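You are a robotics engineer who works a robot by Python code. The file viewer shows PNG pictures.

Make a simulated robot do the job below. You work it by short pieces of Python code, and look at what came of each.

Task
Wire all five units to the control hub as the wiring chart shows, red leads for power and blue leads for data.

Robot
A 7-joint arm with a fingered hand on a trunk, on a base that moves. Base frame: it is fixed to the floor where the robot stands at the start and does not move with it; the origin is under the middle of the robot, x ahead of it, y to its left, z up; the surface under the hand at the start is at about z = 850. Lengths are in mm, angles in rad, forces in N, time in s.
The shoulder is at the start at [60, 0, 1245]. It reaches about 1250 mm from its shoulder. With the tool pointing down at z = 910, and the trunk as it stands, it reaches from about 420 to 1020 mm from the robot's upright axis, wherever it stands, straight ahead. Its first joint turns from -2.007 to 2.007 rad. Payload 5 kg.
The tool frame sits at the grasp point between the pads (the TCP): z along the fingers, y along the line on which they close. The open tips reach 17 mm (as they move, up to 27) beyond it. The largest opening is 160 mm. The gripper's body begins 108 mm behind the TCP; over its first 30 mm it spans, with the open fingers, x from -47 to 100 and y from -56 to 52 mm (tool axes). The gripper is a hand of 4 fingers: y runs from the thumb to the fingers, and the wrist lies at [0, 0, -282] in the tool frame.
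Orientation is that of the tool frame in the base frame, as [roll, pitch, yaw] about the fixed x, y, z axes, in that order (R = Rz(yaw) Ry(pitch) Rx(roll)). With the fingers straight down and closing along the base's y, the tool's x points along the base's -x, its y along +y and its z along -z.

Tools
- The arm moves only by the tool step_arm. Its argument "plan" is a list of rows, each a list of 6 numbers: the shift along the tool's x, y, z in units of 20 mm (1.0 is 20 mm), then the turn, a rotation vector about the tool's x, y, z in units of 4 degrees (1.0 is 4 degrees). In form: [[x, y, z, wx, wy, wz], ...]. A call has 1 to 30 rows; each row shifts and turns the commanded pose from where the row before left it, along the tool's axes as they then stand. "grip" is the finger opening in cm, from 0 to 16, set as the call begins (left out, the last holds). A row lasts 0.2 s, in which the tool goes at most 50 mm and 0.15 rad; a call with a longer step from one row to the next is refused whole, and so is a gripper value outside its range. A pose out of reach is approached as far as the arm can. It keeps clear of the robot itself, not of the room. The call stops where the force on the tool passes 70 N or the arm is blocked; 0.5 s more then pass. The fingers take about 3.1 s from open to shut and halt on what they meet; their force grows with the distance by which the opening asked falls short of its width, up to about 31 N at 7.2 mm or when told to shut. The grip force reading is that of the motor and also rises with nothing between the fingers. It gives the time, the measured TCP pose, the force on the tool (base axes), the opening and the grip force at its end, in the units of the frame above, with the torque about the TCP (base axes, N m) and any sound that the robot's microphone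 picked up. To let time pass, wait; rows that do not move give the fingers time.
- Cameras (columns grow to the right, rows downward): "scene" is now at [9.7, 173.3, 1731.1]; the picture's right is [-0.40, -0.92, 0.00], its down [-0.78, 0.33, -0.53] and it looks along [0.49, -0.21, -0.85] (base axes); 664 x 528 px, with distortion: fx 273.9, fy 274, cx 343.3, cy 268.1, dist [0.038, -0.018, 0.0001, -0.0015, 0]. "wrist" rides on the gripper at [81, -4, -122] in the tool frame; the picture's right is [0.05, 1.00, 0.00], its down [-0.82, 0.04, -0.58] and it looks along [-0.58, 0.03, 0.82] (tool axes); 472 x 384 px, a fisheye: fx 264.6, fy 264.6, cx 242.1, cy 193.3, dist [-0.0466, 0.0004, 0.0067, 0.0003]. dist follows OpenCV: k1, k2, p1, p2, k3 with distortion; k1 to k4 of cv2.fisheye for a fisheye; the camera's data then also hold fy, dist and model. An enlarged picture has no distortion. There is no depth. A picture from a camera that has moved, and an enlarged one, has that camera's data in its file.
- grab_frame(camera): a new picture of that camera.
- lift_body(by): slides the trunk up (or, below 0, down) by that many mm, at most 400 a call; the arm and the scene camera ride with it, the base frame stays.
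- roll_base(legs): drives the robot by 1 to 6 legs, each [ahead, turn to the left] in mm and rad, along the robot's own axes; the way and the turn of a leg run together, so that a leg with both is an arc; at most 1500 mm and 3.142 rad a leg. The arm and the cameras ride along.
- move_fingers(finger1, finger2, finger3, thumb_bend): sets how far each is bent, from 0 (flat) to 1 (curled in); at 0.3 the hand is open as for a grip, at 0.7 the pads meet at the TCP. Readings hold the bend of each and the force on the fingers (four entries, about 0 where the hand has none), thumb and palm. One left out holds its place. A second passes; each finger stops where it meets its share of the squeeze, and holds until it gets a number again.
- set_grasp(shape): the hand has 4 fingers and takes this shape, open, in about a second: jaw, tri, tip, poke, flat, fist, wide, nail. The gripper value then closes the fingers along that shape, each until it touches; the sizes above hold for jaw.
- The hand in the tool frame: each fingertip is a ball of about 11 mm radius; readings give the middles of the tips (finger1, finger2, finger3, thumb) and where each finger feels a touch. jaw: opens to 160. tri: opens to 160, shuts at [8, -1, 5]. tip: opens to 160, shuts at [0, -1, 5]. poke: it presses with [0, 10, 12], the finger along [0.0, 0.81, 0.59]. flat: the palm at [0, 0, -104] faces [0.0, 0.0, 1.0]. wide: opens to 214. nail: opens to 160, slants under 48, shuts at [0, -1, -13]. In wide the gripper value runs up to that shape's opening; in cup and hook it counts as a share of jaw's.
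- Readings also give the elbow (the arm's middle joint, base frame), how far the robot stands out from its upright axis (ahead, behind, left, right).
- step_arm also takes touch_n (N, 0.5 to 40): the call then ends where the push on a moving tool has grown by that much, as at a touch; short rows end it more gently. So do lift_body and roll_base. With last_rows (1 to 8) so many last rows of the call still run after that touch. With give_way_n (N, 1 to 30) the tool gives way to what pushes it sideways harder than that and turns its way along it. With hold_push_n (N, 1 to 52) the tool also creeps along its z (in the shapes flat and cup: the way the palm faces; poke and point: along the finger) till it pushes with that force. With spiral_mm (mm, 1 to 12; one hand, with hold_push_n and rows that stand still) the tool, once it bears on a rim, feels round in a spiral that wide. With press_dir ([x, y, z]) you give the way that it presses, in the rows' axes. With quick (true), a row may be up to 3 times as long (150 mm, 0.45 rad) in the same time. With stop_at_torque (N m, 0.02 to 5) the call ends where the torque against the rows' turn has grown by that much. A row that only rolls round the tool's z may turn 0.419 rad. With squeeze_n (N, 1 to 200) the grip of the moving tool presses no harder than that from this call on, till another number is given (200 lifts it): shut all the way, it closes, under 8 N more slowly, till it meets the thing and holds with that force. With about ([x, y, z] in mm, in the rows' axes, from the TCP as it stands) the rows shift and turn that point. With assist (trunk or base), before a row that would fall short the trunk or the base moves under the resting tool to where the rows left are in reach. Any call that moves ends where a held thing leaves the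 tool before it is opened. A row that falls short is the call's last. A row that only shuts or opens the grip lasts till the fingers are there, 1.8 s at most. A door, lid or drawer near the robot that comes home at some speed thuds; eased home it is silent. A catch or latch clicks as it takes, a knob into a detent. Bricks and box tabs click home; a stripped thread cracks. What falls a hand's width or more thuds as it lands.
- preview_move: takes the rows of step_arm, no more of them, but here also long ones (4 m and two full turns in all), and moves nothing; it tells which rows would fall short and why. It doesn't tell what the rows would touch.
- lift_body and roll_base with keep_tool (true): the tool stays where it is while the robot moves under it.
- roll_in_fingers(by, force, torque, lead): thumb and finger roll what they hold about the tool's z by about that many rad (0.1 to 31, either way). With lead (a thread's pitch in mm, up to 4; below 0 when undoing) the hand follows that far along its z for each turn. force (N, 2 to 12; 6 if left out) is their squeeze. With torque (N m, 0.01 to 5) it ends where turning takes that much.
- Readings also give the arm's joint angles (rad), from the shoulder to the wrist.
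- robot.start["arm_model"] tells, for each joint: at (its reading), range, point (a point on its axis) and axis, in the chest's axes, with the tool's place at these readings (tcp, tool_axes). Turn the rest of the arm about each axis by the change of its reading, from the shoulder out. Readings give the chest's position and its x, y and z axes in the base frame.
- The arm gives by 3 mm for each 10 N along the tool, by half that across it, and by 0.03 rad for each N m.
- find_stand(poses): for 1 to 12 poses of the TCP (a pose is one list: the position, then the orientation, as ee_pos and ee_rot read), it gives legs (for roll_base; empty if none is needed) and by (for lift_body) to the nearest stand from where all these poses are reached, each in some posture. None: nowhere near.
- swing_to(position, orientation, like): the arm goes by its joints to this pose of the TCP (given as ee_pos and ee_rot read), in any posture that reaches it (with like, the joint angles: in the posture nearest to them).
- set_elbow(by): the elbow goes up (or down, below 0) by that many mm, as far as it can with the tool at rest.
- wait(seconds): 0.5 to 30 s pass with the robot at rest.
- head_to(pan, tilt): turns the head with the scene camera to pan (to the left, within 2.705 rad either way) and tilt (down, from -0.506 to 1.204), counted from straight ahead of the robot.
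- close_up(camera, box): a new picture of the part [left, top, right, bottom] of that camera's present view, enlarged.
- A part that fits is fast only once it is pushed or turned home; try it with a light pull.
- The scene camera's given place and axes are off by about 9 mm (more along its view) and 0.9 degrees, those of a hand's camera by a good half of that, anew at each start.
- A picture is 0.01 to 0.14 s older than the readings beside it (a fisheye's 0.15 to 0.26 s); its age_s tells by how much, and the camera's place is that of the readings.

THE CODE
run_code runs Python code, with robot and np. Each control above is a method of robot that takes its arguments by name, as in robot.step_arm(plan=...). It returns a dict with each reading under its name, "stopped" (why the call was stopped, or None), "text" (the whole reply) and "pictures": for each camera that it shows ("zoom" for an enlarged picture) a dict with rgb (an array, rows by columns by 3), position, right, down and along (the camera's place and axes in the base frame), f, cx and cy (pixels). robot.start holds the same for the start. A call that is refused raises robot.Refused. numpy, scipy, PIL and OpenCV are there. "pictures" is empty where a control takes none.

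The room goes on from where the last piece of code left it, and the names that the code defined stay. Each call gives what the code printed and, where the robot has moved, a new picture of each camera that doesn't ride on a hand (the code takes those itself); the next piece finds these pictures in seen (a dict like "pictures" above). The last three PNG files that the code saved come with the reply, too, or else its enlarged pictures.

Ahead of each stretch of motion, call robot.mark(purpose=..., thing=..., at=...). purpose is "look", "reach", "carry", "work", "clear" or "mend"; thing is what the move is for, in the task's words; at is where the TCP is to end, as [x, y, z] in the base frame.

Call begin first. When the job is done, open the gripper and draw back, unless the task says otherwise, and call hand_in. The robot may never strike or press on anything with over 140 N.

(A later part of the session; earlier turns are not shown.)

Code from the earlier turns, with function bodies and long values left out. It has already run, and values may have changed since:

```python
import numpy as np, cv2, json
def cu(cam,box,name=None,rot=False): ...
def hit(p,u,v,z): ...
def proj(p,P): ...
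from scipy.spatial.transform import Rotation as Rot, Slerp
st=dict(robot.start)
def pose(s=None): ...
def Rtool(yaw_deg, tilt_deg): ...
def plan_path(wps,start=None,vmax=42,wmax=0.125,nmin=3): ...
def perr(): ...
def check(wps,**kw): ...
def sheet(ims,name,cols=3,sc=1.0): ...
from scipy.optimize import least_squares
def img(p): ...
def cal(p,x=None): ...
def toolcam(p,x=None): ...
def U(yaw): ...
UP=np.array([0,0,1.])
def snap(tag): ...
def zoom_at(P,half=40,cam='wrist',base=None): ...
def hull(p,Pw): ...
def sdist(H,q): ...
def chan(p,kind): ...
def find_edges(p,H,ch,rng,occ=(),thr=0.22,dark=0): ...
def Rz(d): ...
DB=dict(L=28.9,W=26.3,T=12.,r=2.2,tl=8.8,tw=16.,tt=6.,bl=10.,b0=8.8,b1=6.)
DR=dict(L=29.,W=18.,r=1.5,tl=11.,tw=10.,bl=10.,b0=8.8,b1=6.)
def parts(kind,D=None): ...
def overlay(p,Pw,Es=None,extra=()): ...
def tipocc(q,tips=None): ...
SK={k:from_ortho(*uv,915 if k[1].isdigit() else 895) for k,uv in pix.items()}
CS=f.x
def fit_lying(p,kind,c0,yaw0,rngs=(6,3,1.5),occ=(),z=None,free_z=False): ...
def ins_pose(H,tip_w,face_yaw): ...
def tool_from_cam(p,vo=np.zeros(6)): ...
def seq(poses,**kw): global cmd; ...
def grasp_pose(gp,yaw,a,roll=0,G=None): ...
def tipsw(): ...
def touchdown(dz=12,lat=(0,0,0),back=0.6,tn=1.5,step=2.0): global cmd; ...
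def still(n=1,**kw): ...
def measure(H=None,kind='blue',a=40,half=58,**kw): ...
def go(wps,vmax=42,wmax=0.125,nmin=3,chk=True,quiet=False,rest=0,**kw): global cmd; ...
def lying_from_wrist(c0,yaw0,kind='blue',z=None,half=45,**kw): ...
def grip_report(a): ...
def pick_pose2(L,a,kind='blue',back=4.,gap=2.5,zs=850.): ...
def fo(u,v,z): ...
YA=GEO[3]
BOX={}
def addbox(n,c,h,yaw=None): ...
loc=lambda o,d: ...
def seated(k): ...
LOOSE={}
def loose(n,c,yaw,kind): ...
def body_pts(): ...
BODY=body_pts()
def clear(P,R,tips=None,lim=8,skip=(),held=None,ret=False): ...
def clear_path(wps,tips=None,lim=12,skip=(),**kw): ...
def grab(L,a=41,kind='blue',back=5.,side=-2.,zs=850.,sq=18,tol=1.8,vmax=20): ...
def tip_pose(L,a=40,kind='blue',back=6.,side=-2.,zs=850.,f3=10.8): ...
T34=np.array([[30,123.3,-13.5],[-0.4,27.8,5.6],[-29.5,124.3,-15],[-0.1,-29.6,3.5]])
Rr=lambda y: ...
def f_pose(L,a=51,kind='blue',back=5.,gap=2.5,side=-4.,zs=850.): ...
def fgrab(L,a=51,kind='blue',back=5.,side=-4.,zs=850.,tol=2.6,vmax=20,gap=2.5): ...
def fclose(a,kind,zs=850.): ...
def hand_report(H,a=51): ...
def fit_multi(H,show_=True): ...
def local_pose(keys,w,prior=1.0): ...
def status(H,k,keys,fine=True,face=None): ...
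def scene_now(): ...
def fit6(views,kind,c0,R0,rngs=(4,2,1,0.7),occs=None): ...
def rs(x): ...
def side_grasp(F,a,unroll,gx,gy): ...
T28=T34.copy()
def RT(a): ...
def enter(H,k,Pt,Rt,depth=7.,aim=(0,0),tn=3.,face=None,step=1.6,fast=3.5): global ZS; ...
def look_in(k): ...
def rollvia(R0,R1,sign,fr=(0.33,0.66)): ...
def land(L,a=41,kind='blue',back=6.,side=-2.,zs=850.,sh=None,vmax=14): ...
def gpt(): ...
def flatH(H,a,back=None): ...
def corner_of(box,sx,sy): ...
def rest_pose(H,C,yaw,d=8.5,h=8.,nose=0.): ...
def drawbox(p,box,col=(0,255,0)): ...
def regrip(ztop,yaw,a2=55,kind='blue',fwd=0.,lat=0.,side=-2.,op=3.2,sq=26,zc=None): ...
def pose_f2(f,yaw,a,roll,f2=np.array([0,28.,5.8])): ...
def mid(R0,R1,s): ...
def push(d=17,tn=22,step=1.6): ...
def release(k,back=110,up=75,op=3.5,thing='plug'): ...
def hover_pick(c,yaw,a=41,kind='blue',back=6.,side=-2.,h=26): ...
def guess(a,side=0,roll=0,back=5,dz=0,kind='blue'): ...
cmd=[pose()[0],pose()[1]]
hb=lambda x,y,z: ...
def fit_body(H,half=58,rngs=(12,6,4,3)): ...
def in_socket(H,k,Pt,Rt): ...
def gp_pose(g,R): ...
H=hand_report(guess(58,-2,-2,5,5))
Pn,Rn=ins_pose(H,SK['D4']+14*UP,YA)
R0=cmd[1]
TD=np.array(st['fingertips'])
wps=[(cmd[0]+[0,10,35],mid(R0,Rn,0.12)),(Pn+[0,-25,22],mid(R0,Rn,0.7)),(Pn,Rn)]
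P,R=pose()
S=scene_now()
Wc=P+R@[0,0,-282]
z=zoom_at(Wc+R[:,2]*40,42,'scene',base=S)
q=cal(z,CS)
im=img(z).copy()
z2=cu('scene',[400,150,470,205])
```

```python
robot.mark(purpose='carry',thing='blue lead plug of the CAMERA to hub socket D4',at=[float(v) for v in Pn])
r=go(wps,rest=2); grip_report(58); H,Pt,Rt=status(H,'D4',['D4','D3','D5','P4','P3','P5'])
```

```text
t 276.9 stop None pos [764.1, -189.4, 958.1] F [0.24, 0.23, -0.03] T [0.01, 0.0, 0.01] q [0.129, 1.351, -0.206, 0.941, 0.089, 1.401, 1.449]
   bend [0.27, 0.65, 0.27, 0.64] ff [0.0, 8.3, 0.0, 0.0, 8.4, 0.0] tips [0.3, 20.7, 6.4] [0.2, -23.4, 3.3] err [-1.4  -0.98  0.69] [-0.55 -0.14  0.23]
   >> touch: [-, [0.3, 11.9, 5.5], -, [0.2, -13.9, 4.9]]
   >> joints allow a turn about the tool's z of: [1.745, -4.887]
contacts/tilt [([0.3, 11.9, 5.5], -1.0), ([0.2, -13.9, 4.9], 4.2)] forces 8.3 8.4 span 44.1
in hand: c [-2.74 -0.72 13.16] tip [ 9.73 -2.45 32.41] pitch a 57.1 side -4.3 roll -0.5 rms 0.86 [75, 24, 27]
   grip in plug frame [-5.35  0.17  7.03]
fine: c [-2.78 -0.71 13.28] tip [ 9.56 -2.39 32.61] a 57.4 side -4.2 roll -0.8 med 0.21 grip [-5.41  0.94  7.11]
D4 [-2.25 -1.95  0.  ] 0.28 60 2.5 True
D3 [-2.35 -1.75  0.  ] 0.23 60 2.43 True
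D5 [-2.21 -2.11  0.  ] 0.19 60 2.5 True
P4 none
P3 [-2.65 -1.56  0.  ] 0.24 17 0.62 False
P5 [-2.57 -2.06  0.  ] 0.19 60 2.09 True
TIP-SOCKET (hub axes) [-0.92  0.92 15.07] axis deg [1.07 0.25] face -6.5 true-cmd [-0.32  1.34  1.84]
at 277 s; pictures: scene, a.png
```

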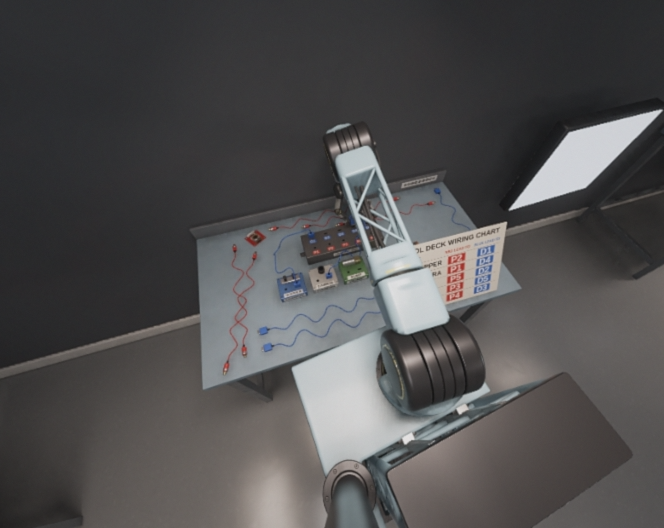

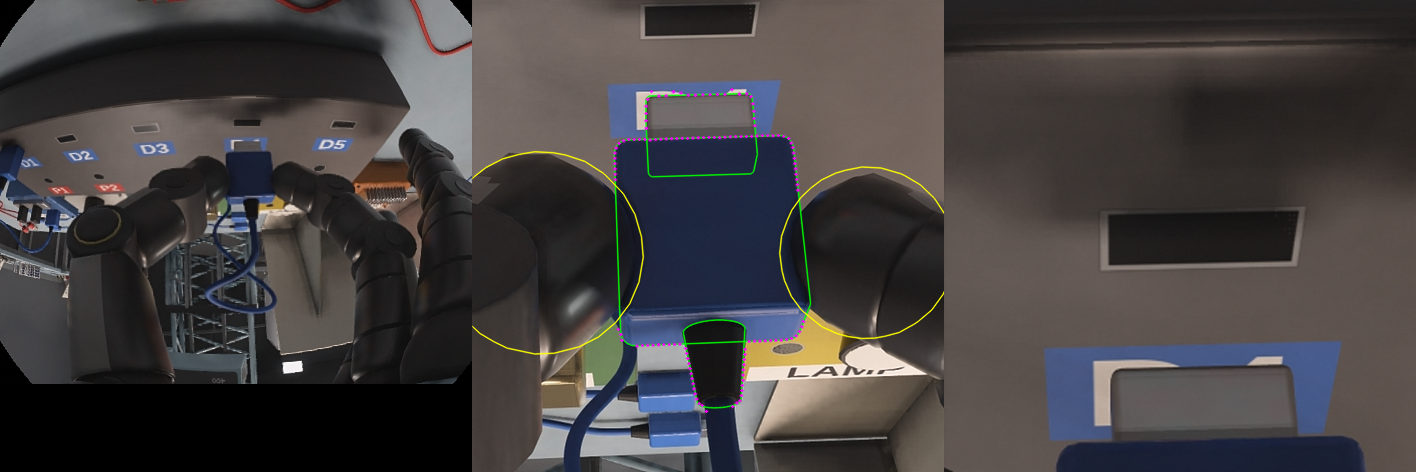

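```python
robot.mark(purpose='work',thing='blue lead plug into hub socket D4',at=[float(v) for v in cmd[0]-UP*24])
r=enter(H,'D4',Pt,Rt,depth=8.,aim=(-0.4,0),tn=6.,face=YA,fast=4.5); grip_report(58)
w=snap('x'); H=fit_body(H); Pt,Rt,_=local_pose(['D3','D5','P5','P3'],w); in_socket(H,'D4',Pt,Rt); look_in('D4')
```

```text
t 279.7 stop stopped in row 10: the force on the tool changed by as much as was asked; the commanded pose now lies on the row's line, as far along as the tool got pos [765.5, -187.8, 938.1] F [0.2, -0.6, 0.2] T [-0.04, 0.02, -0.01] q [0.133, 1.407, -0.208, 0.871, 0.087, 1.436, 1.452]
   bend [0.27, 0.66, 0.27, 0.64] ff [0.0, 16.9, 0.0, 0.0, 17.1, 0.0] tips [-0.4, 18.8, 5.8] [0.2, -23.4, 3.3] err [0. 0. 0.] [-0.51  0.18  0.1 ]
   >> touch: [-, [0.2, 11.4, 5.0], -, [-0.6, -14.3, 4.2]]
   >> joints allow a turn about the tool's z of: [1.745, -4.887]
   >> stopped in row 10: the force on the tool changed by as much as was asked; the commanded pose now lies on the row's line, as far along as the tool got
depth about 4.8
contacts/tilt [([0.2, 11.4, 5.0], 1.5), ([-0.6, -14.3, 4.2], -2.2)] forces 16.9 17.1 span 42.2
body: c [-2.78 -0.77 11.91] a 58.6 side -4.2 roll -0.5 rms 0.67 balls [ -5.4  -19.27   5.04] [-4.13 22.94  7.23]
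D3 [-0.93 -1.63  0.  ] 0.24 60 2.45 True
D5 [-0.53 -1.97  0.  ] 0.25 60 2.34 True
P5 none
P3 [1.19 1.27 0.  ] 0.4 16 0.61 False
tip [-0.    0.37 -3.37] axis [-1.41 -0.01] face -6.6 balls [array([  5.61, -18.92,  24.91]), array([ 8.04, 23.26, 23.57])]
at 280 s; pictures: scene, a.png
```

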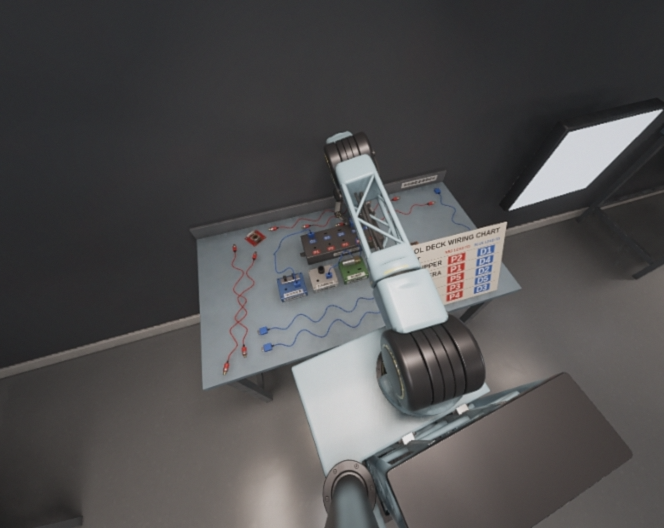

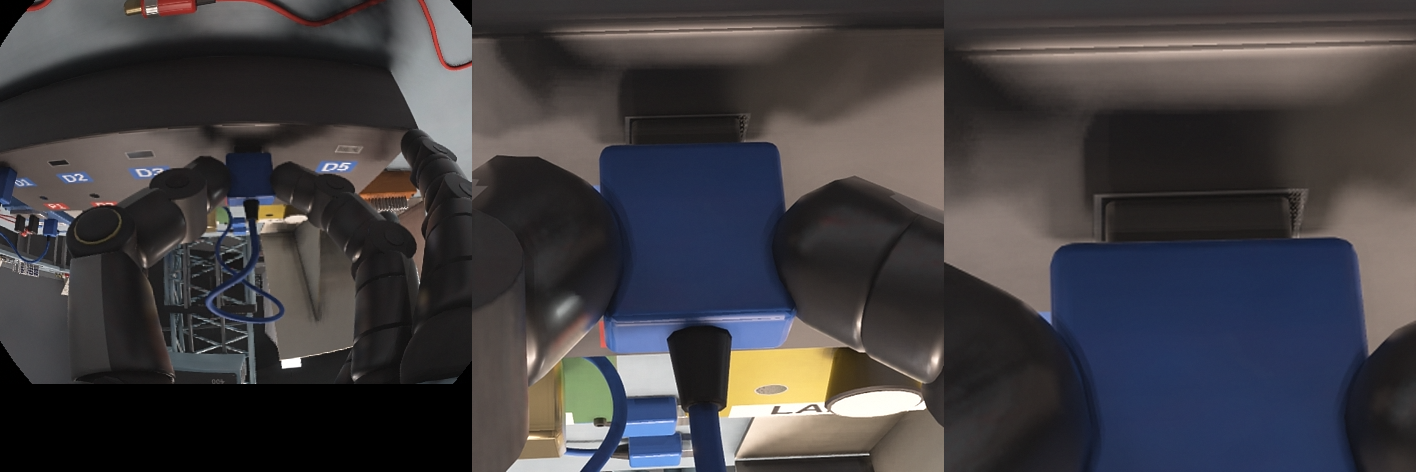

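```python
r=push(19,24); grip_report(58); look_in('D4')
```

```text
t 282.1 stop None pos [766.8, -190.0, 929.9] F [-1.2, 2.0, 21.6] T [0.05, 0.14, 0.09] q [0.134, 1.429, -0.208, 0.843, 0.087, 1.443, 1.454]
   bend [0.27, 0.66, 0.28, 0.63] ff [0.4, 23.4, 0.1, 0.1, 28.9, 0.0] tips [0.3, 18.8, 5.6] [0.0, -22.9, 2.8] err [ 1.3 -2.2  9.4] [-0.62  0.14  0.33]
   >> touch: [[29.2, 94.2, 14.1], [-0.6, 12.3, 4.9], -, [1.6, -14.8, 5.0]]
   >> joints allow a turn about the tool's z of: [1.745, -4.887]
   >> heard: snap
went 8.2
contacts/tilt [([-0.6, 12.3, 4.9], -5.1), ([1.6, -14.8, 5.0], 14.2)] forces 23.4 28.9 span 41.7
at 282 s; pictures: scene, a.png
```

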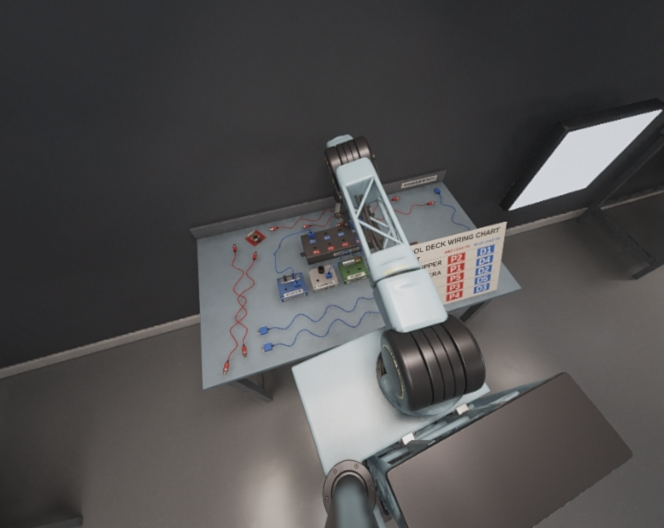

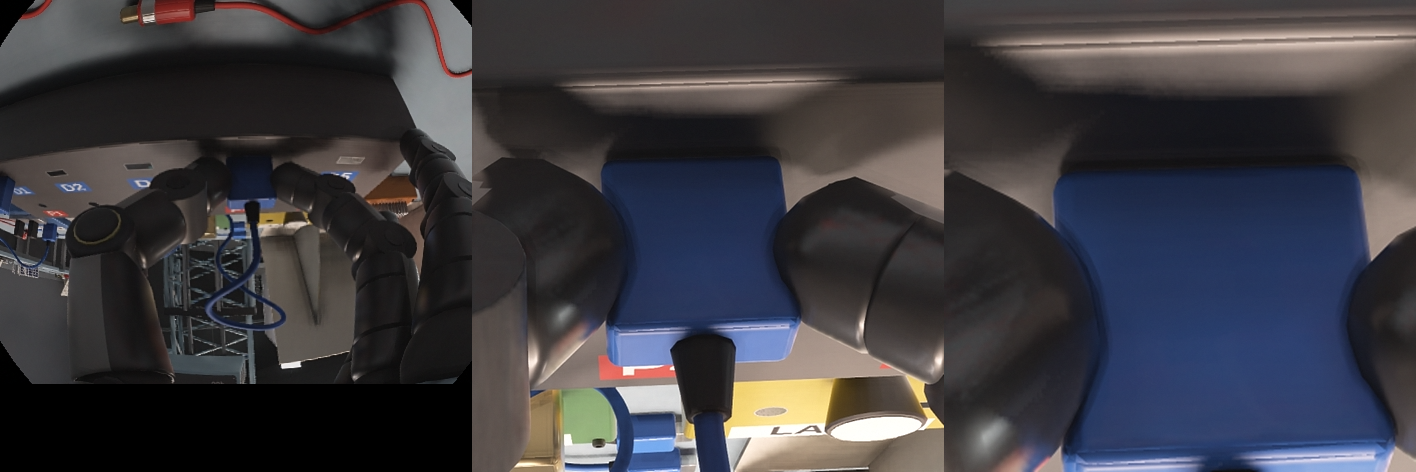

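```python
P0=cmd[0].copy(); R=cmd[1]; R1=Rtool(YA+4,-14); Pe=P0+UP*165+8*U(YA)+[0,0,0]
robot.mark(purpose='clear',thing='blue lead plug in hub socket D4',at=[float(v) for v in Pe])
r=seq([(P0+UP*4.5,R),(P0+UP*8,R)],squeeze_n=26)
P0=cmd[0].copy(); wps=[(P0+UP*30+6*U(YA),mid(R,R1,0.25)),(Pe+18*U(YA),R1)]
print(check(wps),clear_path(wps,T34,lim=25,skip=('hub',)))
path=[(P0+UP*0.5,R),(P0+UP*1,R)]+plan_path(wps,start=(P0+UP*1,R),vmax=32)
r=seq(path,grip=3.5); seated('D4')
w=snap('after D4'); z=cu('scene',[245,190,425,333]); sheet([w,z],'a.png',2)
```

```text
t 282.9 stop None pos [767.1, -189.9, 930.9] F [1.2, -1.0, 5.1] T [0.02, 0.06, 0.03] q [0.133, 1.421, -0.208, 0.855, 0.087, 1.438, 1.452]
   bend [0.27, 0.66, 0.28, 0.64] ff [0.1, 24.2, 0.0, 0.1, 24.4, 0.0] tips [0.3, 18.8, 5.6] [0.0, -22.9, 2.8] err [ 1.6 -2.1  2.4] [-0.62  0.14  0.33]
   >> touch: [-, [0.6, 12.6, 4.0], -, [-0.1, -14.2, 2.5]]
   >> joints allow a turn about the tool's z of: [1.745, -4.887]
every row is in reach {'wrist/wall': (18.8, '1/6')}
t 286.4 stop None pos [792.0, -190.9, 1086.2] F [-0.5, 0.6, 0.0] T [0.04, -0.03, 0.0] q [0.129, 1.014, -0.183, 1.272, 0.105, 1.108, 1.302]
   bend [0.02, 0.61, 0.02, 0.61] ff [0.1, 0.1, 0.0, 0.1, 0.0, 0.1] tips [-0.3, 27.3, 7.4] [-0.2, -29.6, 4.0] err [ 0.65 -0.29  0.7 ] [-0.58  0.29  0.23]
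   >> joints allow a turn about the tool's z of: [2.094, -4.887]
at 286 s; pictures: scene, a.png
```

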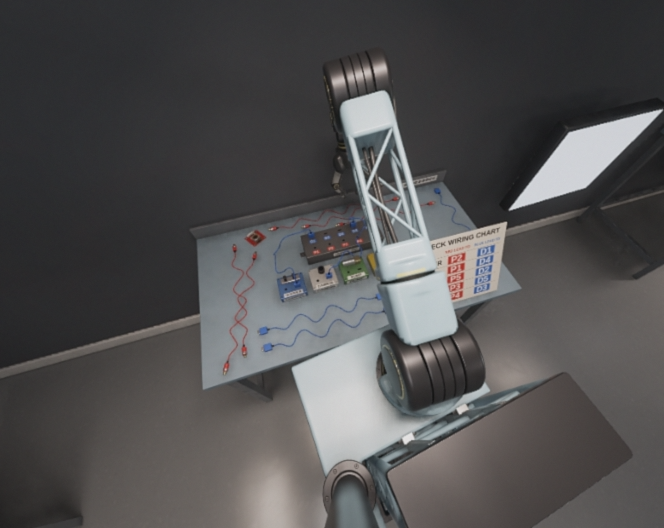

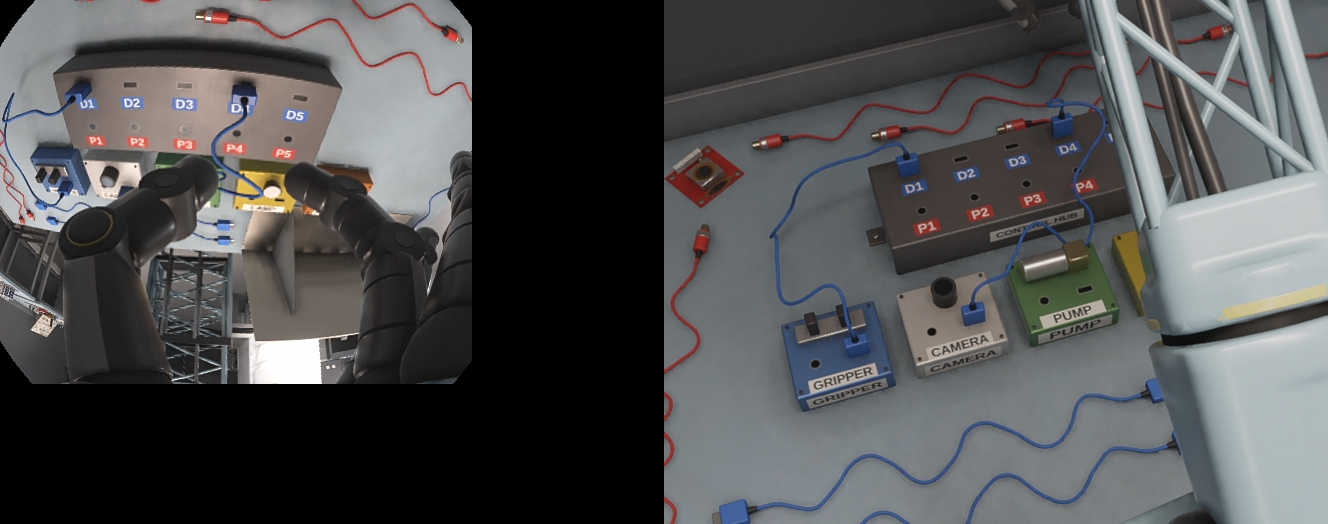

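```python
c0,y0_,_=LOOSE['B3r']; BOX.pop('looseB3r',None)
P1,R1=hover_pick(np.r_[c0,856.6],y0_,41,back=6,side=-3)
Cu,cyu=corner_of('unitU',-1,-1); Cu[2]=887.
Hg=guess(41,-3,0,6,9); P2,R2=rest_pose(Hg,Cu,cyu,d=12,h=0); Hg=guess(56,-3,0,6,2); P3,R3=ins_pose(Hg,SK['Ud']-9*UP,YA+180)
for sg in (1,-1):
    Rs=rollvia(cmd[1],R1,sg,(0.35,0.7))
    wps=[(np.array([650,-130,1110.]),Rs[0]),(np.array([470,-95,1040.]),Rs[1]),(P1,R1)]
    print(sg,check(wps,wmax=0.145),clear_path(wps,T34,lim=25,wmax=0.145),len(plan_path(wps,wmax=0.145)))
    print('   on:',check(wps+[(P2+UP*10,R2),(P3+UP*25,R3),(P3,R3)]))
print(clear(*hover_pick(np.r_[c0,856.6],y0_,41,back=6,side=-3,h=0),T34,lim=20,skip=('table',)),clear(P2,R2,T28,lim=12),clear(P3,R3,TD,lim=20))
```

```text
roll 1.79
1 every row is in reach {} 15
   on: would fall short: row 18, 19, 20, 21, 22, 23, 24, 25 (row 18: the arm would meet the robot's body; short by 31.0 mm and 0.209 rad; another posture of the arm reaches the last pose; with assist the robot looks for a place from which the rows are in reach)
roll -4.49
-1 every row is in reach {} 33
   on: every row is in reach
{'f2/looseB4r': 11.2} {'f2/unitU': 7.4, 'thumb/unitU': 7.6} {'f1/unitC': 4.1, 'f1/unitU': 9.7, 'f2/unitU': 9.6, 'thumb/unitU': 7.8, 'f2/motor': 15.7, 'thumb/motor': 16.6}
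at 286 s; pictures: scene
```

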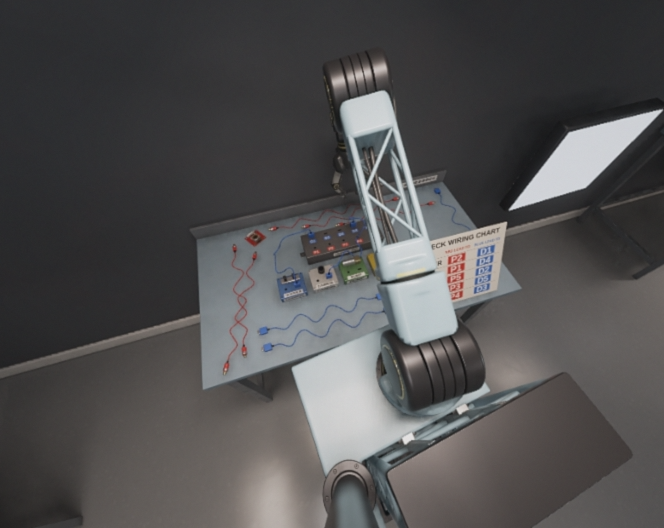

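```python
S=scene_now(); z=cal(cu('scene',[195,340,305,400]),CS); z2=cal(cu('scene',[340,290,420,353]),CS); sheet([z,z2],'a.png',2); print(BOX['table'])
```

```text
(array([642.97, -83.67, 800.  ]), array([330., 650.,  50.]), array([[ 0.99,  0.11,  0.  ],
       [-0.11,  0.99, -0.  ],
       [-0.  ,  0.  ,  1.  ]]))
at 286 s; pictures: a.png
```

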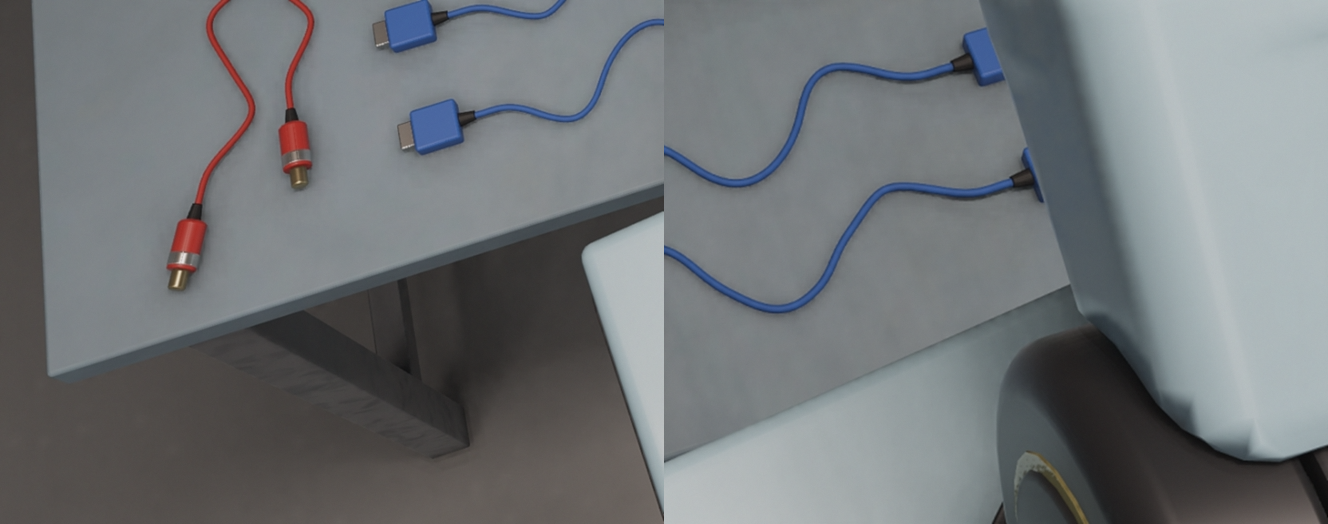

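```python
E=[hit(z,u,v,850.) for u,v in ((49,376),(300,297),(660,184))]+[hit(z2,u,v,850.) for u,v in ((2,460),(200,376),(405,286))]
print(np.array(E)); k_=np.polyfit(np.array(E)[:,1],np.array(E)[:,0],1); print(k_); XF=lambda y:k_[1]+k_[0]*y
print(XF(-100),XF(-150),XF(330)); print(hit(z,33,2,850.))
```

```text
[[ 347.72  576.31  850.  ]
 [ 331.99  433.21  850.  ]
 [ 308.02  216.7   850.  ]
 [ 292.61   79.38  850.  ]
 [ 291.35  -20.57  850.  ]
 [ 291.32 -128.79  850.  ]]
[  0.09 293.89]
285.26656681872663 280.9559849106766 322.3375712279568
[581.63 550.69 850.  ]
at 286 s; pictures: none, as the robot has not moved
```

```python
XF=lambda y:308+0.108*(y-217)
addbox('table',np.r_[np.array([XF(-75),-75])+345*U(YA)[:2],800],[345,655,50])
robot.mark(purpose='reach',thing='blue lead plug for the PUMP unit',at=[float(v) for v in P1])
r=go(wps,wmax=0.145,rest=1)
L=lying_from_wrist(c0,y0_,'blue'); sheet([L['w'],L['im']],'a.png',2)
```

```text
t 293.9 stop None pos [413.0, -142.9, 900.6] F [0.3, -0.4, -0.1] T [0.01, 0.0, 0.0] q [-0.047, 1.133, 0.054, 2.283, -1.634, 0.747, -1.166]
   bend [0.02, 0.61, 0.02, 0.61] ff [0.1, 0.0, 0.0, 0.0, 0.1, 0.0] tips [-0.3, 27.3, 7.4] [-0.2, -29.6, 4.0] err [-1.07 -2.68  1.07] [-0.39  0.28  0.17]
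   >> joints allow a turn about the tool's z of: [4.189, -1.745]
blue [ 410.27 -152.53  856.59] -95.2 rms 2.24 128 cam-cmd [ 0.57 -1.88  1.16] read-cmd [-1.07 -2.68  1.07]
at 294 s; pictures: scene, a.png
```

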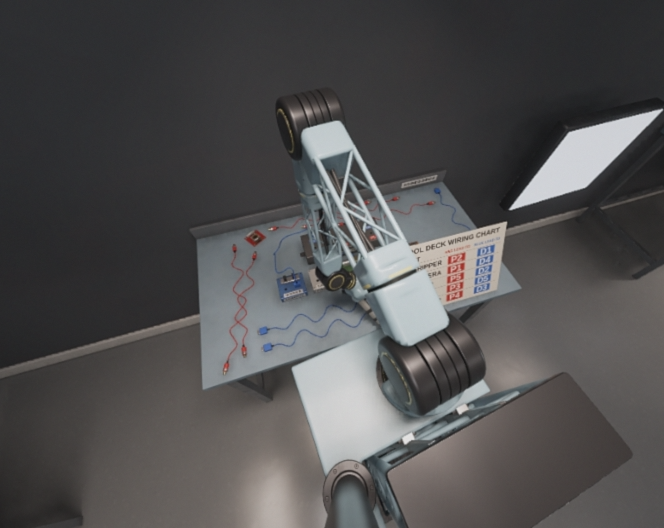

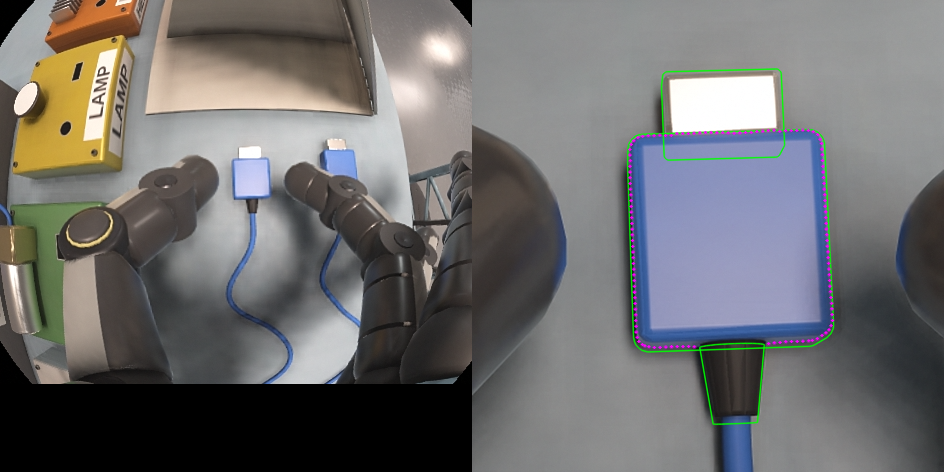

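```python
L=lying_from_wrist(L['c'],L['yaw'],'blue')
if L['rms']<0.8:
    dz=land(L,41,'blue',6.5,-3.)
    if dz is not None and dz<2.5:
        r=still(1,grip=0,squeeze_n=8); grip_report(41); print((tipsw()-[0,0,850])[:,2],r['opening'])
        H=measure(guess(41,-3,0,6,9)); sheet([snap('B3r closed'),H['im']],'a.png',2)
else: sheet([L['w'],L['im']],'a.png',2)
```

```text
blue [ 410.28 -152.52  856.59] -95.1 rms 2.24 128 cam-cmd [ 0.57 -1.88  1.16] read-cmd [-1.07 -2.68  1.07]
at 294 s; pictures: a.png
```

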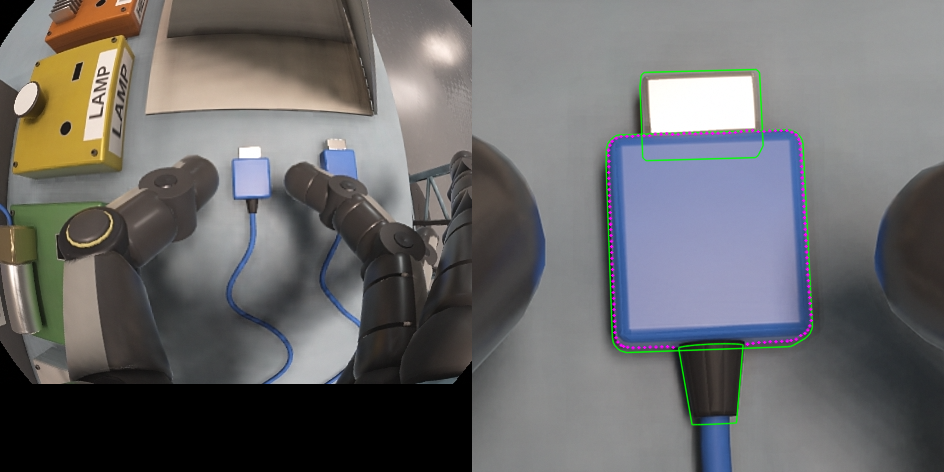

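```python
w=snap('x'); Pt,Rt,_=local_pose(['Lp','Ld','Hp','Hd'],w); print('local',Pt-cmd[0],'cam',tool_from_cam(w)[0]-cmd[0])
def fit_size(p,kind,c0,yaw0,zs=850.,occ=()):
    D0=dict(DB if kind=='blue' else DR); ch=chan(p,kind); x=np.array([c0[0],c0[1],yaw0,D0['L'],D0['W']])
    def M(x):
        D=dict(D0); D['L'],D['W']=x[3],x[4]; h=(D['T'] if kind=='blue' else D['W'])/2
        return [P_@Rz(x[2]).T+[x[0],x[1],zs+h] for P_ in parts(kind,D)]
    for rng in (8,4,3):
        H_=[hull(p,P_) for P_ in M(x)]; E=find_edges(p,H_[0],ch,rng,list(occ)+[H_[2]]+([H_[1]] if kind=='red' else []),thr=0.22 if kind=='blue' else 0.3)
        f=least_squares(lambda x:sdist(hull(p,M(x)[0]),E),x,loss='soft_l1',f_scale=0.7); x=f.x
    print(kind,'c',x[:2],'yaw %.1f L %.2f W %.2f med %.2f'%(x[2],x[3],x[4],np.median(abs(f.fun))),len(E)); return x,overlay(p,M(x),[E])
a_=zoom_at(L['c'],36,base=cal(w)); x3,im3=fit_size(cal(a_),'blue',L['c'],L['yaw'])
a_=zoom_at([344,-151,857],36,base=cal(w)); l4=fit_lying(cal(a_),'blue',[344,-151],-96,rngs=(12,6,3,1.5),occ=tipocc(toolcam(a_))); print(l4['c'],l4['rms'])
sheet([im3,l4['im']],'a.png',2)
for tag in ('B2r pre',):
    pass
```

```text
Lp [-4.2   4.76  0.  ] 0.24 60 1.67 True
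Ld [-3.1   4.01  0.  ] 0.21 36 0.92 False
local [ 1.87 -4.56  4.88] cam [ 0.57 -1.88  1.16]
blue c [ 410.23 -152.73] yaw -94.8 L 27.24 W 25.40 med 0.22 128
[ 344.77 -152.53  856.6 ] 0.9815864725464265
at 294 s; pictures: a.png
```

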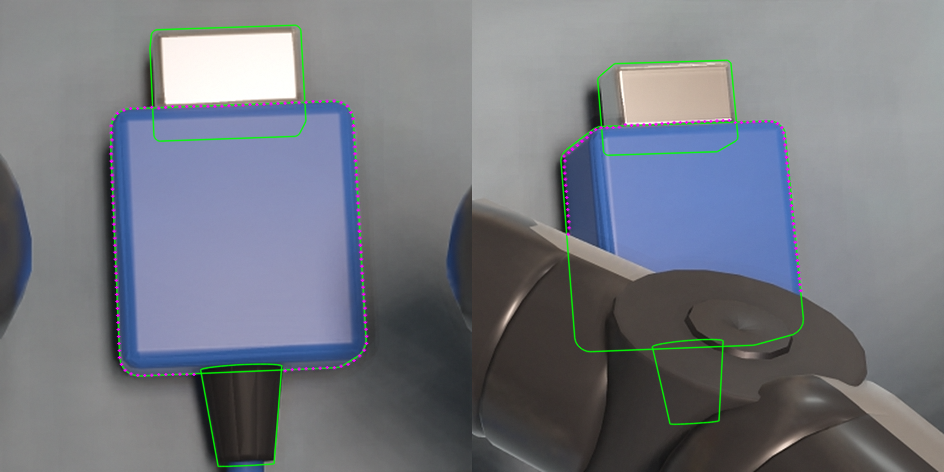

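```python
def lying2(c0,yaw0,kind='blue',zs=850.):
    zc=zs+(DB['T'] if kind=='blue' else DR['W'])/2
    L=lying_from_wrist(c0,yaw0,kind,z=zc,free_z=True); dz=zc-L['c'][2]; L['c'][2]=zc; L['off'][2]+=dz; print('hand higher by %.1f'%dz); return L
def land(L,a=41,kind='blue',back=6.,side=-2.,zs=850.,sh=None,vmax=14,roll=None,tn=2.0):
    Pg,Rg=tip_pose(L,a,kind,back,side,zs); t=np.array(st['fingertips'])
    if roll is not None:
        ar=np.radians(a); Pg,Rg=grasp_pose(L['c']*[1,1,0]-back*U(L['yaw'])+UP*(zs+max(12.2,7.7*np.sin(ar)+13.6*np.cos(ar))-29*np.sin(np.radians(roll))),L['yaw']+side,a,roll-perr()[1]@U(L['yaw']),np.array([0,-0.2,4.5])); Pg=Pg-L['off']*[1,1,0]
    if sh is None: sh=-0.5*((t[1][1]-10.3)+(t[3][1]+12.2))*0.5
    Pg=Pg+Rg[:,1]*[1,1,0]*sh; print('clearance',clear(Pg,Rg,skip=('table',))); Pc=Pg-UP*L['off'][2]
    r=seq(plan_path([(Pc+3.5*UP,Rg)],vmax=vmax,nmin=2))
    if r['stopped']: return None
    r=touchdown(9,back=0.2,step=1.7,tn=tn); dz=pose()[0][2]-Pg[2]+(L['off'][2]-L['rd'] if 'rd' in L else 0); print('height over plan %.1f'%dz,(tipsw()-[0,0,zs])[:,2]); return dz
def lying2(c0,yaw0,kind='blue',zs=850.):
    zc=zs+(DB['T'] if kind=='blue' else DR['W'])/2
    L=lying_from_wrist(c0,yaw0,kind,z=zc,free_z=True); dz=zc-L['c'][2]; L['c'][2]=zc; L['off'][2]+=dz; L['rd']=(pose()[0]-cmd[0])[2]; print('hand higher by %.1f'%dz); return L
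L=lying2(L['c'],L['yaw'])
dz=land(L,41,'blue',6.5,-3.)
if dz is not None and dz<3:
    r=still(1,grip=0,squeeze_n=8); grip_report(41); print((tipsw()-[0,0,850])[:,2],r['opening'])
    H=measure(guess(41,-3,0,6,9)); sheet([snap('B3r closed'),H['im']],'a.png',2)
```

```text
blue [ 409.78 -153.45  852.26] -94.8 rms 0.23 128 cam-cmd [ 0.57 -1.88  1.16] read-cmd [-1.07 -2.68  1.07]
hand higher by 4.3
clearance {'f2/looseB4r': 4.2}
t 295.2 stop None pos [410.2, -145.6, 869.2] F [0.3, -0.1, 4.6] T [0.01, 0.02, -0.02] q [-0.063, 1.21, 0.037, 2.255, -1.712, 0.749, -1.098]
   bend [0.02, 0.61, 0.02, 0.61] ff [0.0, 0.1, 0.8, 0.1, 2.8, 0.0] tips [-0.3, 27.3, 7.4] [-0.2, -29.6, 4.0] err [ 0.33 -3.47  2.2 ] [-0.51  0.26  0.21]
   >> touch: [-, -, [-37.4, 123.1, -5.8], [-7.8, -34.4, 18.9]]
   >> joints allow a turn about the tool's z of: [4.189, -1.92]
t 296.5 stop None pos [410.3, -145.3, 869.6] F [-0.3, -0.4, 1.5] T [0.02, -0.02, -0.01] q [-0.063, 1.208, 0.037, 2.257, -1.714, 0.749, -1.096]
   bend [0.02, 0.61, 0.02, 0.62] ff [0.0, 0.0, 0.3, 0.1, 1.1, 0.0] tips [-0.3, 27.3, 7.4] [-0.2, -29.6, 4.0] err [0. 0. 0.] [-0.46  0.21  0.36]
   >> touch: [-, -, [-36.9, 123.2, -6.0], [-8.7, -33.4, 18.4]]
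   >> joints allow a turn about the tool's z of: [4.189, -1.92]
   >> a touch in row 2; it went on from row 7
height over plan 5.0 [51.88 14.01 10.65 16.3 ]
at 297 s; pictures: scene, 845_zoom.png
```

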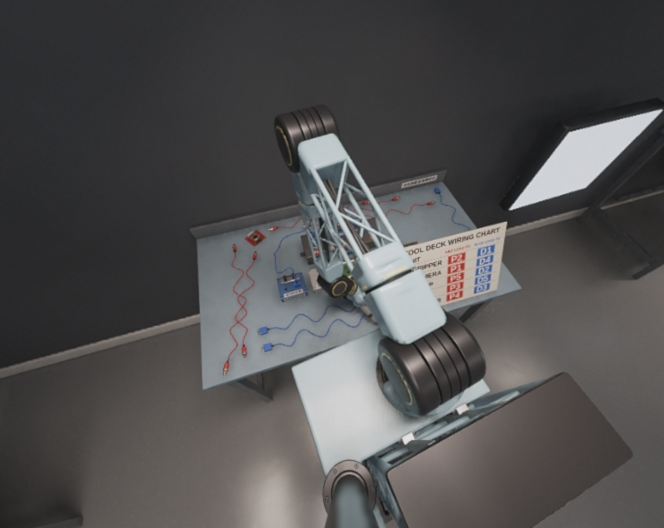

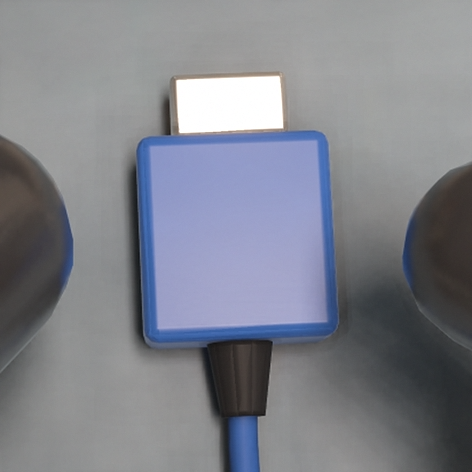

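```python
def land(L,a=41,kind='blue',back=6.,side=-2.,zs=850.,sh=None,vmax=14,roll=None,tn=2.0):
    Pg,Rg=tip_pose(L,a,kind,back,side,zs); t=np.array(st['fingertips'])
    if roll is not None:
        ar=np.radians(a); Pg,Rg=grasp_pose(L['c']*[1,1,0]-back*U(L['yaw'])+UP*(zs+max(12.2,7.7*np.sin(ar)+13.6*np.cos(ar))-29*np.sin(np.radians(roll))),L['yaw']+side,a,roll-perr()[1]@U(L['yaw']),np.array([0,-0.2,4.5])); Pg=Pg-L['off']*[1,1,0]
    if sh is None: sh=-0.5*((t[1][1]-10.3)+(t[3][1]+12.2))*0.5
    Pg=Pg+Rg[:,1]*[1,1,0]*sh; print('clearance',clear(Pg,Rg,skip=('table',))); Pc=Pg-UP*(pose()[0]-cmd[0])[2]
    r=seq(plan_path([(Pc+3.5*UP,Rg)],vmax=vmax,nmin=2))
    if r['stopped']: return None
    r=touchdown(9,back=0.2,step=1.7,tn=tn); dz=pose()[0][2]-Pg[2]; print('height over plan %.1f'%dz,(tipsw()-[0,0,zs])[:,2]); return dz
L=lying_from_wrist(L['c'],L['yaw']); Pt,Rt=tool_from_cam(L['w']); t=np.array(st['fingertips']); b=[(Pt+Rt@t[i]-L['c'])@Rz(L['yaw']) for i in (1,3)]; print(b)
if abs(b[0][1]+b[1][1])<8 and -10<b[0][0]<-3:
    r=still(1,grip=0,squeeze_n=8); grip_report(41); print((tipsw()-[0,0,850])[:,2],r['opening'])
    H=measure(guess(41,-3,0,6,9)); sheet([snap('B3r closed'),H['im']],'a.png',2)
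```

```text
blue [ 410.2  -152.4   856.59] -96.3 rms 0.79 128 cam-cmd [-1.35  0.68  0.14] read-cmd [0. 0. 0.]
[array([ -3.46, -29.51,   7.56]), array([-4.52, 27.44,  9.85])]
t 298.0 stop None pos [408.3, -144.0, 869.8] F [-0.62, 0.39, 2.65] T [0.28, 0.71, -0.07] q [-0.058, 1.204, 0.038, 2.253, -1.693, 0.74, -1.131]
   bend [0.12, 0.66, 0.08, 0.64] ff [0.1, 7.1, 5.5, 0.0, 6.8, 0.1] tips [0.8, 18.5, 6.2] [0.0, -24.9, 3.8] err [-2.   1.3  0.2] [-0.05  1.24  0.22]
   >> touch: [-, [-1.9, 11.0, 7.1], [-36.5, 115.2, -1.2], [-1.8, -15.5, 7.0]]
   >> joints allow a turn about the tool's z of: [4.189, -1.92]
contacts/tilt [([-1.9, 11.0, 7.1], 19.2), ([-1.8, -15.5, 7.0], 19.5)] forces 7.1 6.8 span 43.4
[46.12 16.12  8.59 16.33] 21.5
in hand: c [-3.68 -1.68 15.41] tip [13.44 -2.1  30.76] pitch a 41.9 side -1.0 roll 0.1 rms 0.72 [77, 17, 34]
   grip in plug frame [-3.9   0.81 10.47]
at 298 s; pictures: scene, a.png
```

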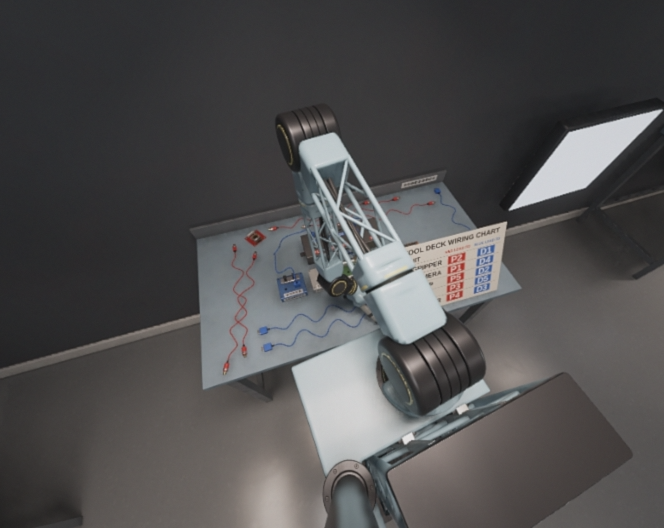

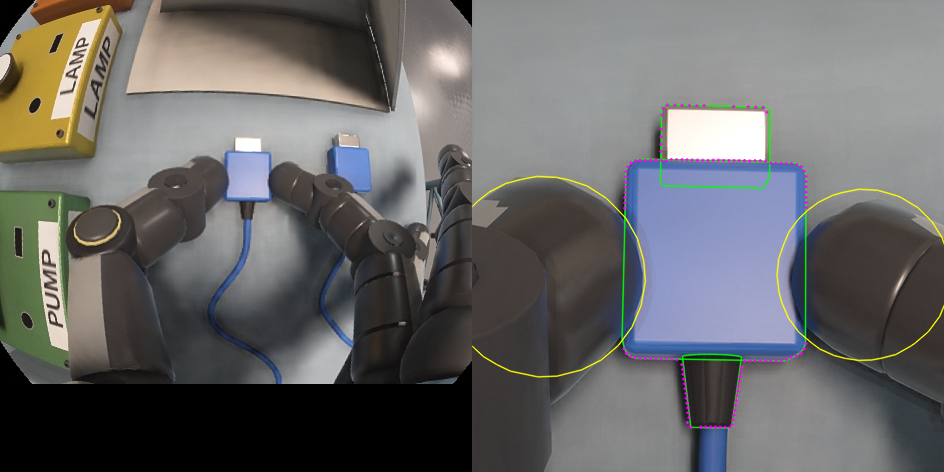

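```python
def to_corner(H,C,cy,d=12,h=7,lift=45,via=None,sq=5,thing='plug',box=None,wmax=0.125):
    P1,R1=rest_pose(H,C,cy,d=d,h=h); R0=cmd[1]
    if via is None: wps=[(cmd[0]+[0,0,lift],mid(R0,R1,0.1)),((cmd[0]+3*P1)/4*[1,1,0]+[0,0,P1[2]+10],mid(R0,R1,0.75)),(P1,R1)]
    else: wps=via(P1,R1)
    TD=np.array(st['fingertips']); TD[0]=[30,95,4]; TD[2]=[-30,95,4]
    print(clear_path(wps,TD,lim=8,skip=('table',),vmax=34))
    robot.mark(purpose='carry',thing=thing,at=[float(v) for v in P1])
    r=go(wps,vmax=34,wmax=wmax,rest=2,squeeze_n=sq); grip_report(41)
    w=snap('corner hover'); H=measure(H); Pt,Rt=tool_from_cam(w); print('true-cmd',Pt-cmd[0],'grip',(Pt+Rt@gpt()-C)@Rz(cy),'plug',(Pt+Rt@H['c']-C)@Rz(cy))
    z=cu('wrist',[170,115,330,245]); sheet([w,drawbox(z,box),H['im']],'a.png',3); return H,Pt,Rt
H,Pt,Rt=to_corner(guess(41.5,-1,0,4,9.3),Cu,cyu,thing='blue lead plug for the PUMP unit',box='unitU')
```

```text
{}
t 300.5 stop None pos [520.1, -134.1, 911.6] F [0.54, 0.36, -0.31] T [0.01, -0.01, 0.01] q [0.209, 1.154, 0.222, 1.796, -0.808, 1.018, -1.569]
   bend [0.15, 0.65, 0.11, 0.64] ff [0.0, 2.9, 0.1, 0.1, 2.7, 0.0] tips [-0.2, 20.0, 6.8] [0.0, -24.9, 3.8] err [-2.1   0.28 -1.78] [-0.43  0.3   0.3 ]
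   >> touch: [-, [-2.0, 11.6, 7.5], -, [-2.5, -14.6, 7.9]]
   >> joints allow a turn about the tool's z of: [5.934, -1.745]
contacts/tilt [([-2.0, 11.6, 7.5], 11.4), ([-2.5, -14.6, 7.9], 24.7)] forces 2.9 2.7 span 44.9
in hand: c [-4.59 -1.12 17.98] tip [13.53 -2.26 32.1 ] pitch a 37.9 side -2.8 roll 3.4 rms 1.15 [81, 27, 23]
   grip in plug frame [-4.22  1.49 12.69]
true-cmd [-0.89  0.37  0.49] grip [-11.72  -1.55  22.86] plug [-6.61 -1.99 10.42]
at 301 s; pictures: scene, a.png
```

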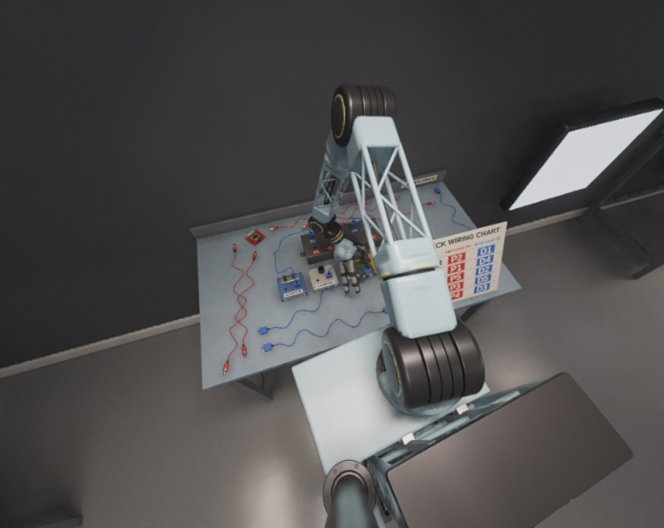

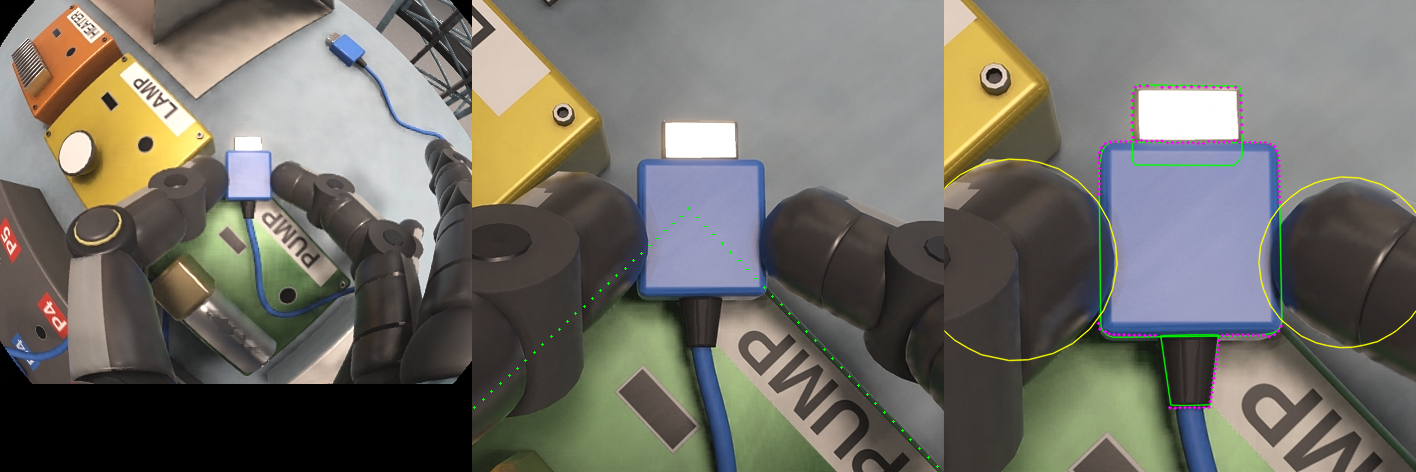

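```python
def set_and_slide(H,Pt,Rt,C,cy,d=12,back=6.5,a2=56,side=-3,lat0=0.5,op=2.6,hc=8.5,sq=22,box=None):
    kind=H['kind']; pc=(Pt+Rt@H['c']-C)@Rz(cy); dl=Rz(cy)@np.array([-(d-back)-pc[0],lat0-pc[1],0]); gb=-(H['R'].T@(gpt()-H['c']))[0]
    r=touchdown(11,lat=dl,back=0.0,tn=1.3,step=1.6); hs=(tipsw()[[1,3],2]-C[2]); print('moved',dl,'tips over top',hs)
    g=gpt(); g0=cmd[0]+cmd[1]@g; g1=g0-UP*(hs.mean()-hc)-(back-gb)*U(cy)
    R1=Rtool(cy+side,a2); R1=Rot.from_rotvec(-np.radians(perr()[1])*0).as_matrix()@R1; G=np.array([0,-0.2,4.8])
    n=max(3,int(np.ceil(Rot.from_matrix(cmd[1].T@R1).magnitude()/0.1))); poses=[]
    for i in range(1,n+1):
        s=i/n; R=mid(cmd[1],R1,s); sz=min(1,s*1.25); poses.append((g0+(g1-g0)*[s,s,sz]-R@(g+(G-g)*s),R))
    r=seq(poses+[poses[-1]],grip=op,squeeze_n=sq); print('tips over top',(tipsw()[[1,3],2]-C[2]))
    return r
r=set_and_slide(H,Pt,Rt,Cu,cyu)
w=snap('slid'); H=hand_report(guess(56,-3,0,6,2)); z=cu('wrist',[170,115,330,245]); sheet([w,drawbox(z,'unitU'),H['im']],'a.png',3)
```

```text
t 302.8 stop None pos [523.5, -136.6, 904.9] F [-0.07, 0.08, 1.04] T [0.01, 0.02, 0.02] q [0.209, 1.169, 0.216, 1.784, -0.812, 1.012, -1.573]
   bend [0.15, 0.65, 0.11, 0.64] ff [0.0, 3.3, 0.0, 0.1, 3.1, 0.1] tips [-0.2, 20.0, 6.8] [0.0, -24.9, 3.8] err [0. 0. 0.] [-0.43  0.3   0.36]
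   >> touch: [-, [-0.7, 11.2, 8.6], -, [-2.1, -15.8, 6.4]]
   >> joints allow a turn about the tool's z of: [5.934, -1.571]
   >> a touch in row 7; it went on from row 8
moved [ 0.7  -2.63  0.  ] tips over top [12.66 15.14]
t 304.1 stop None pos [524.9, -135.1, 899.5] F [-0.5, 3.4, 2.1] T [0.24, -0.01, 0.11] q [0.138, 1.306, 0.185, 1.585, -0.728, 1.292, -1.606]
   bend [0.15, 0.64, 0.12, 0.63] ff [0.0, 0.2, 0.8, 0.0, 0.5, 0.0] tips [-0.1, 21.9, 6.5] [-0.2, -28.0, 3.7] err [-1.72  0.91  1.35] [-0.36  0.14  0.24]
   >> touch: [-, -, [-39.8, 76.8, -36.9], [-5.1, -19.6, 7.3]]
   >> joints allow a turn about the tool's z of: [5.76, -1.571]
tips over top [ 8.73 10.38]
in hand: c [-1.23 -1.98 13.11] tip [10.19 -7.75 32.22] pitch a 59.1 side -14.5 roll -3.4 rms 1.35 [87, 24, 15]
   grip in plug frame [-6.05  1.54  5.14]
   balls in plug frame [-10.93 -22.06   3.01] [-0.77 26.68  7.36]
at 304 s; pictures: scene, a.png
```

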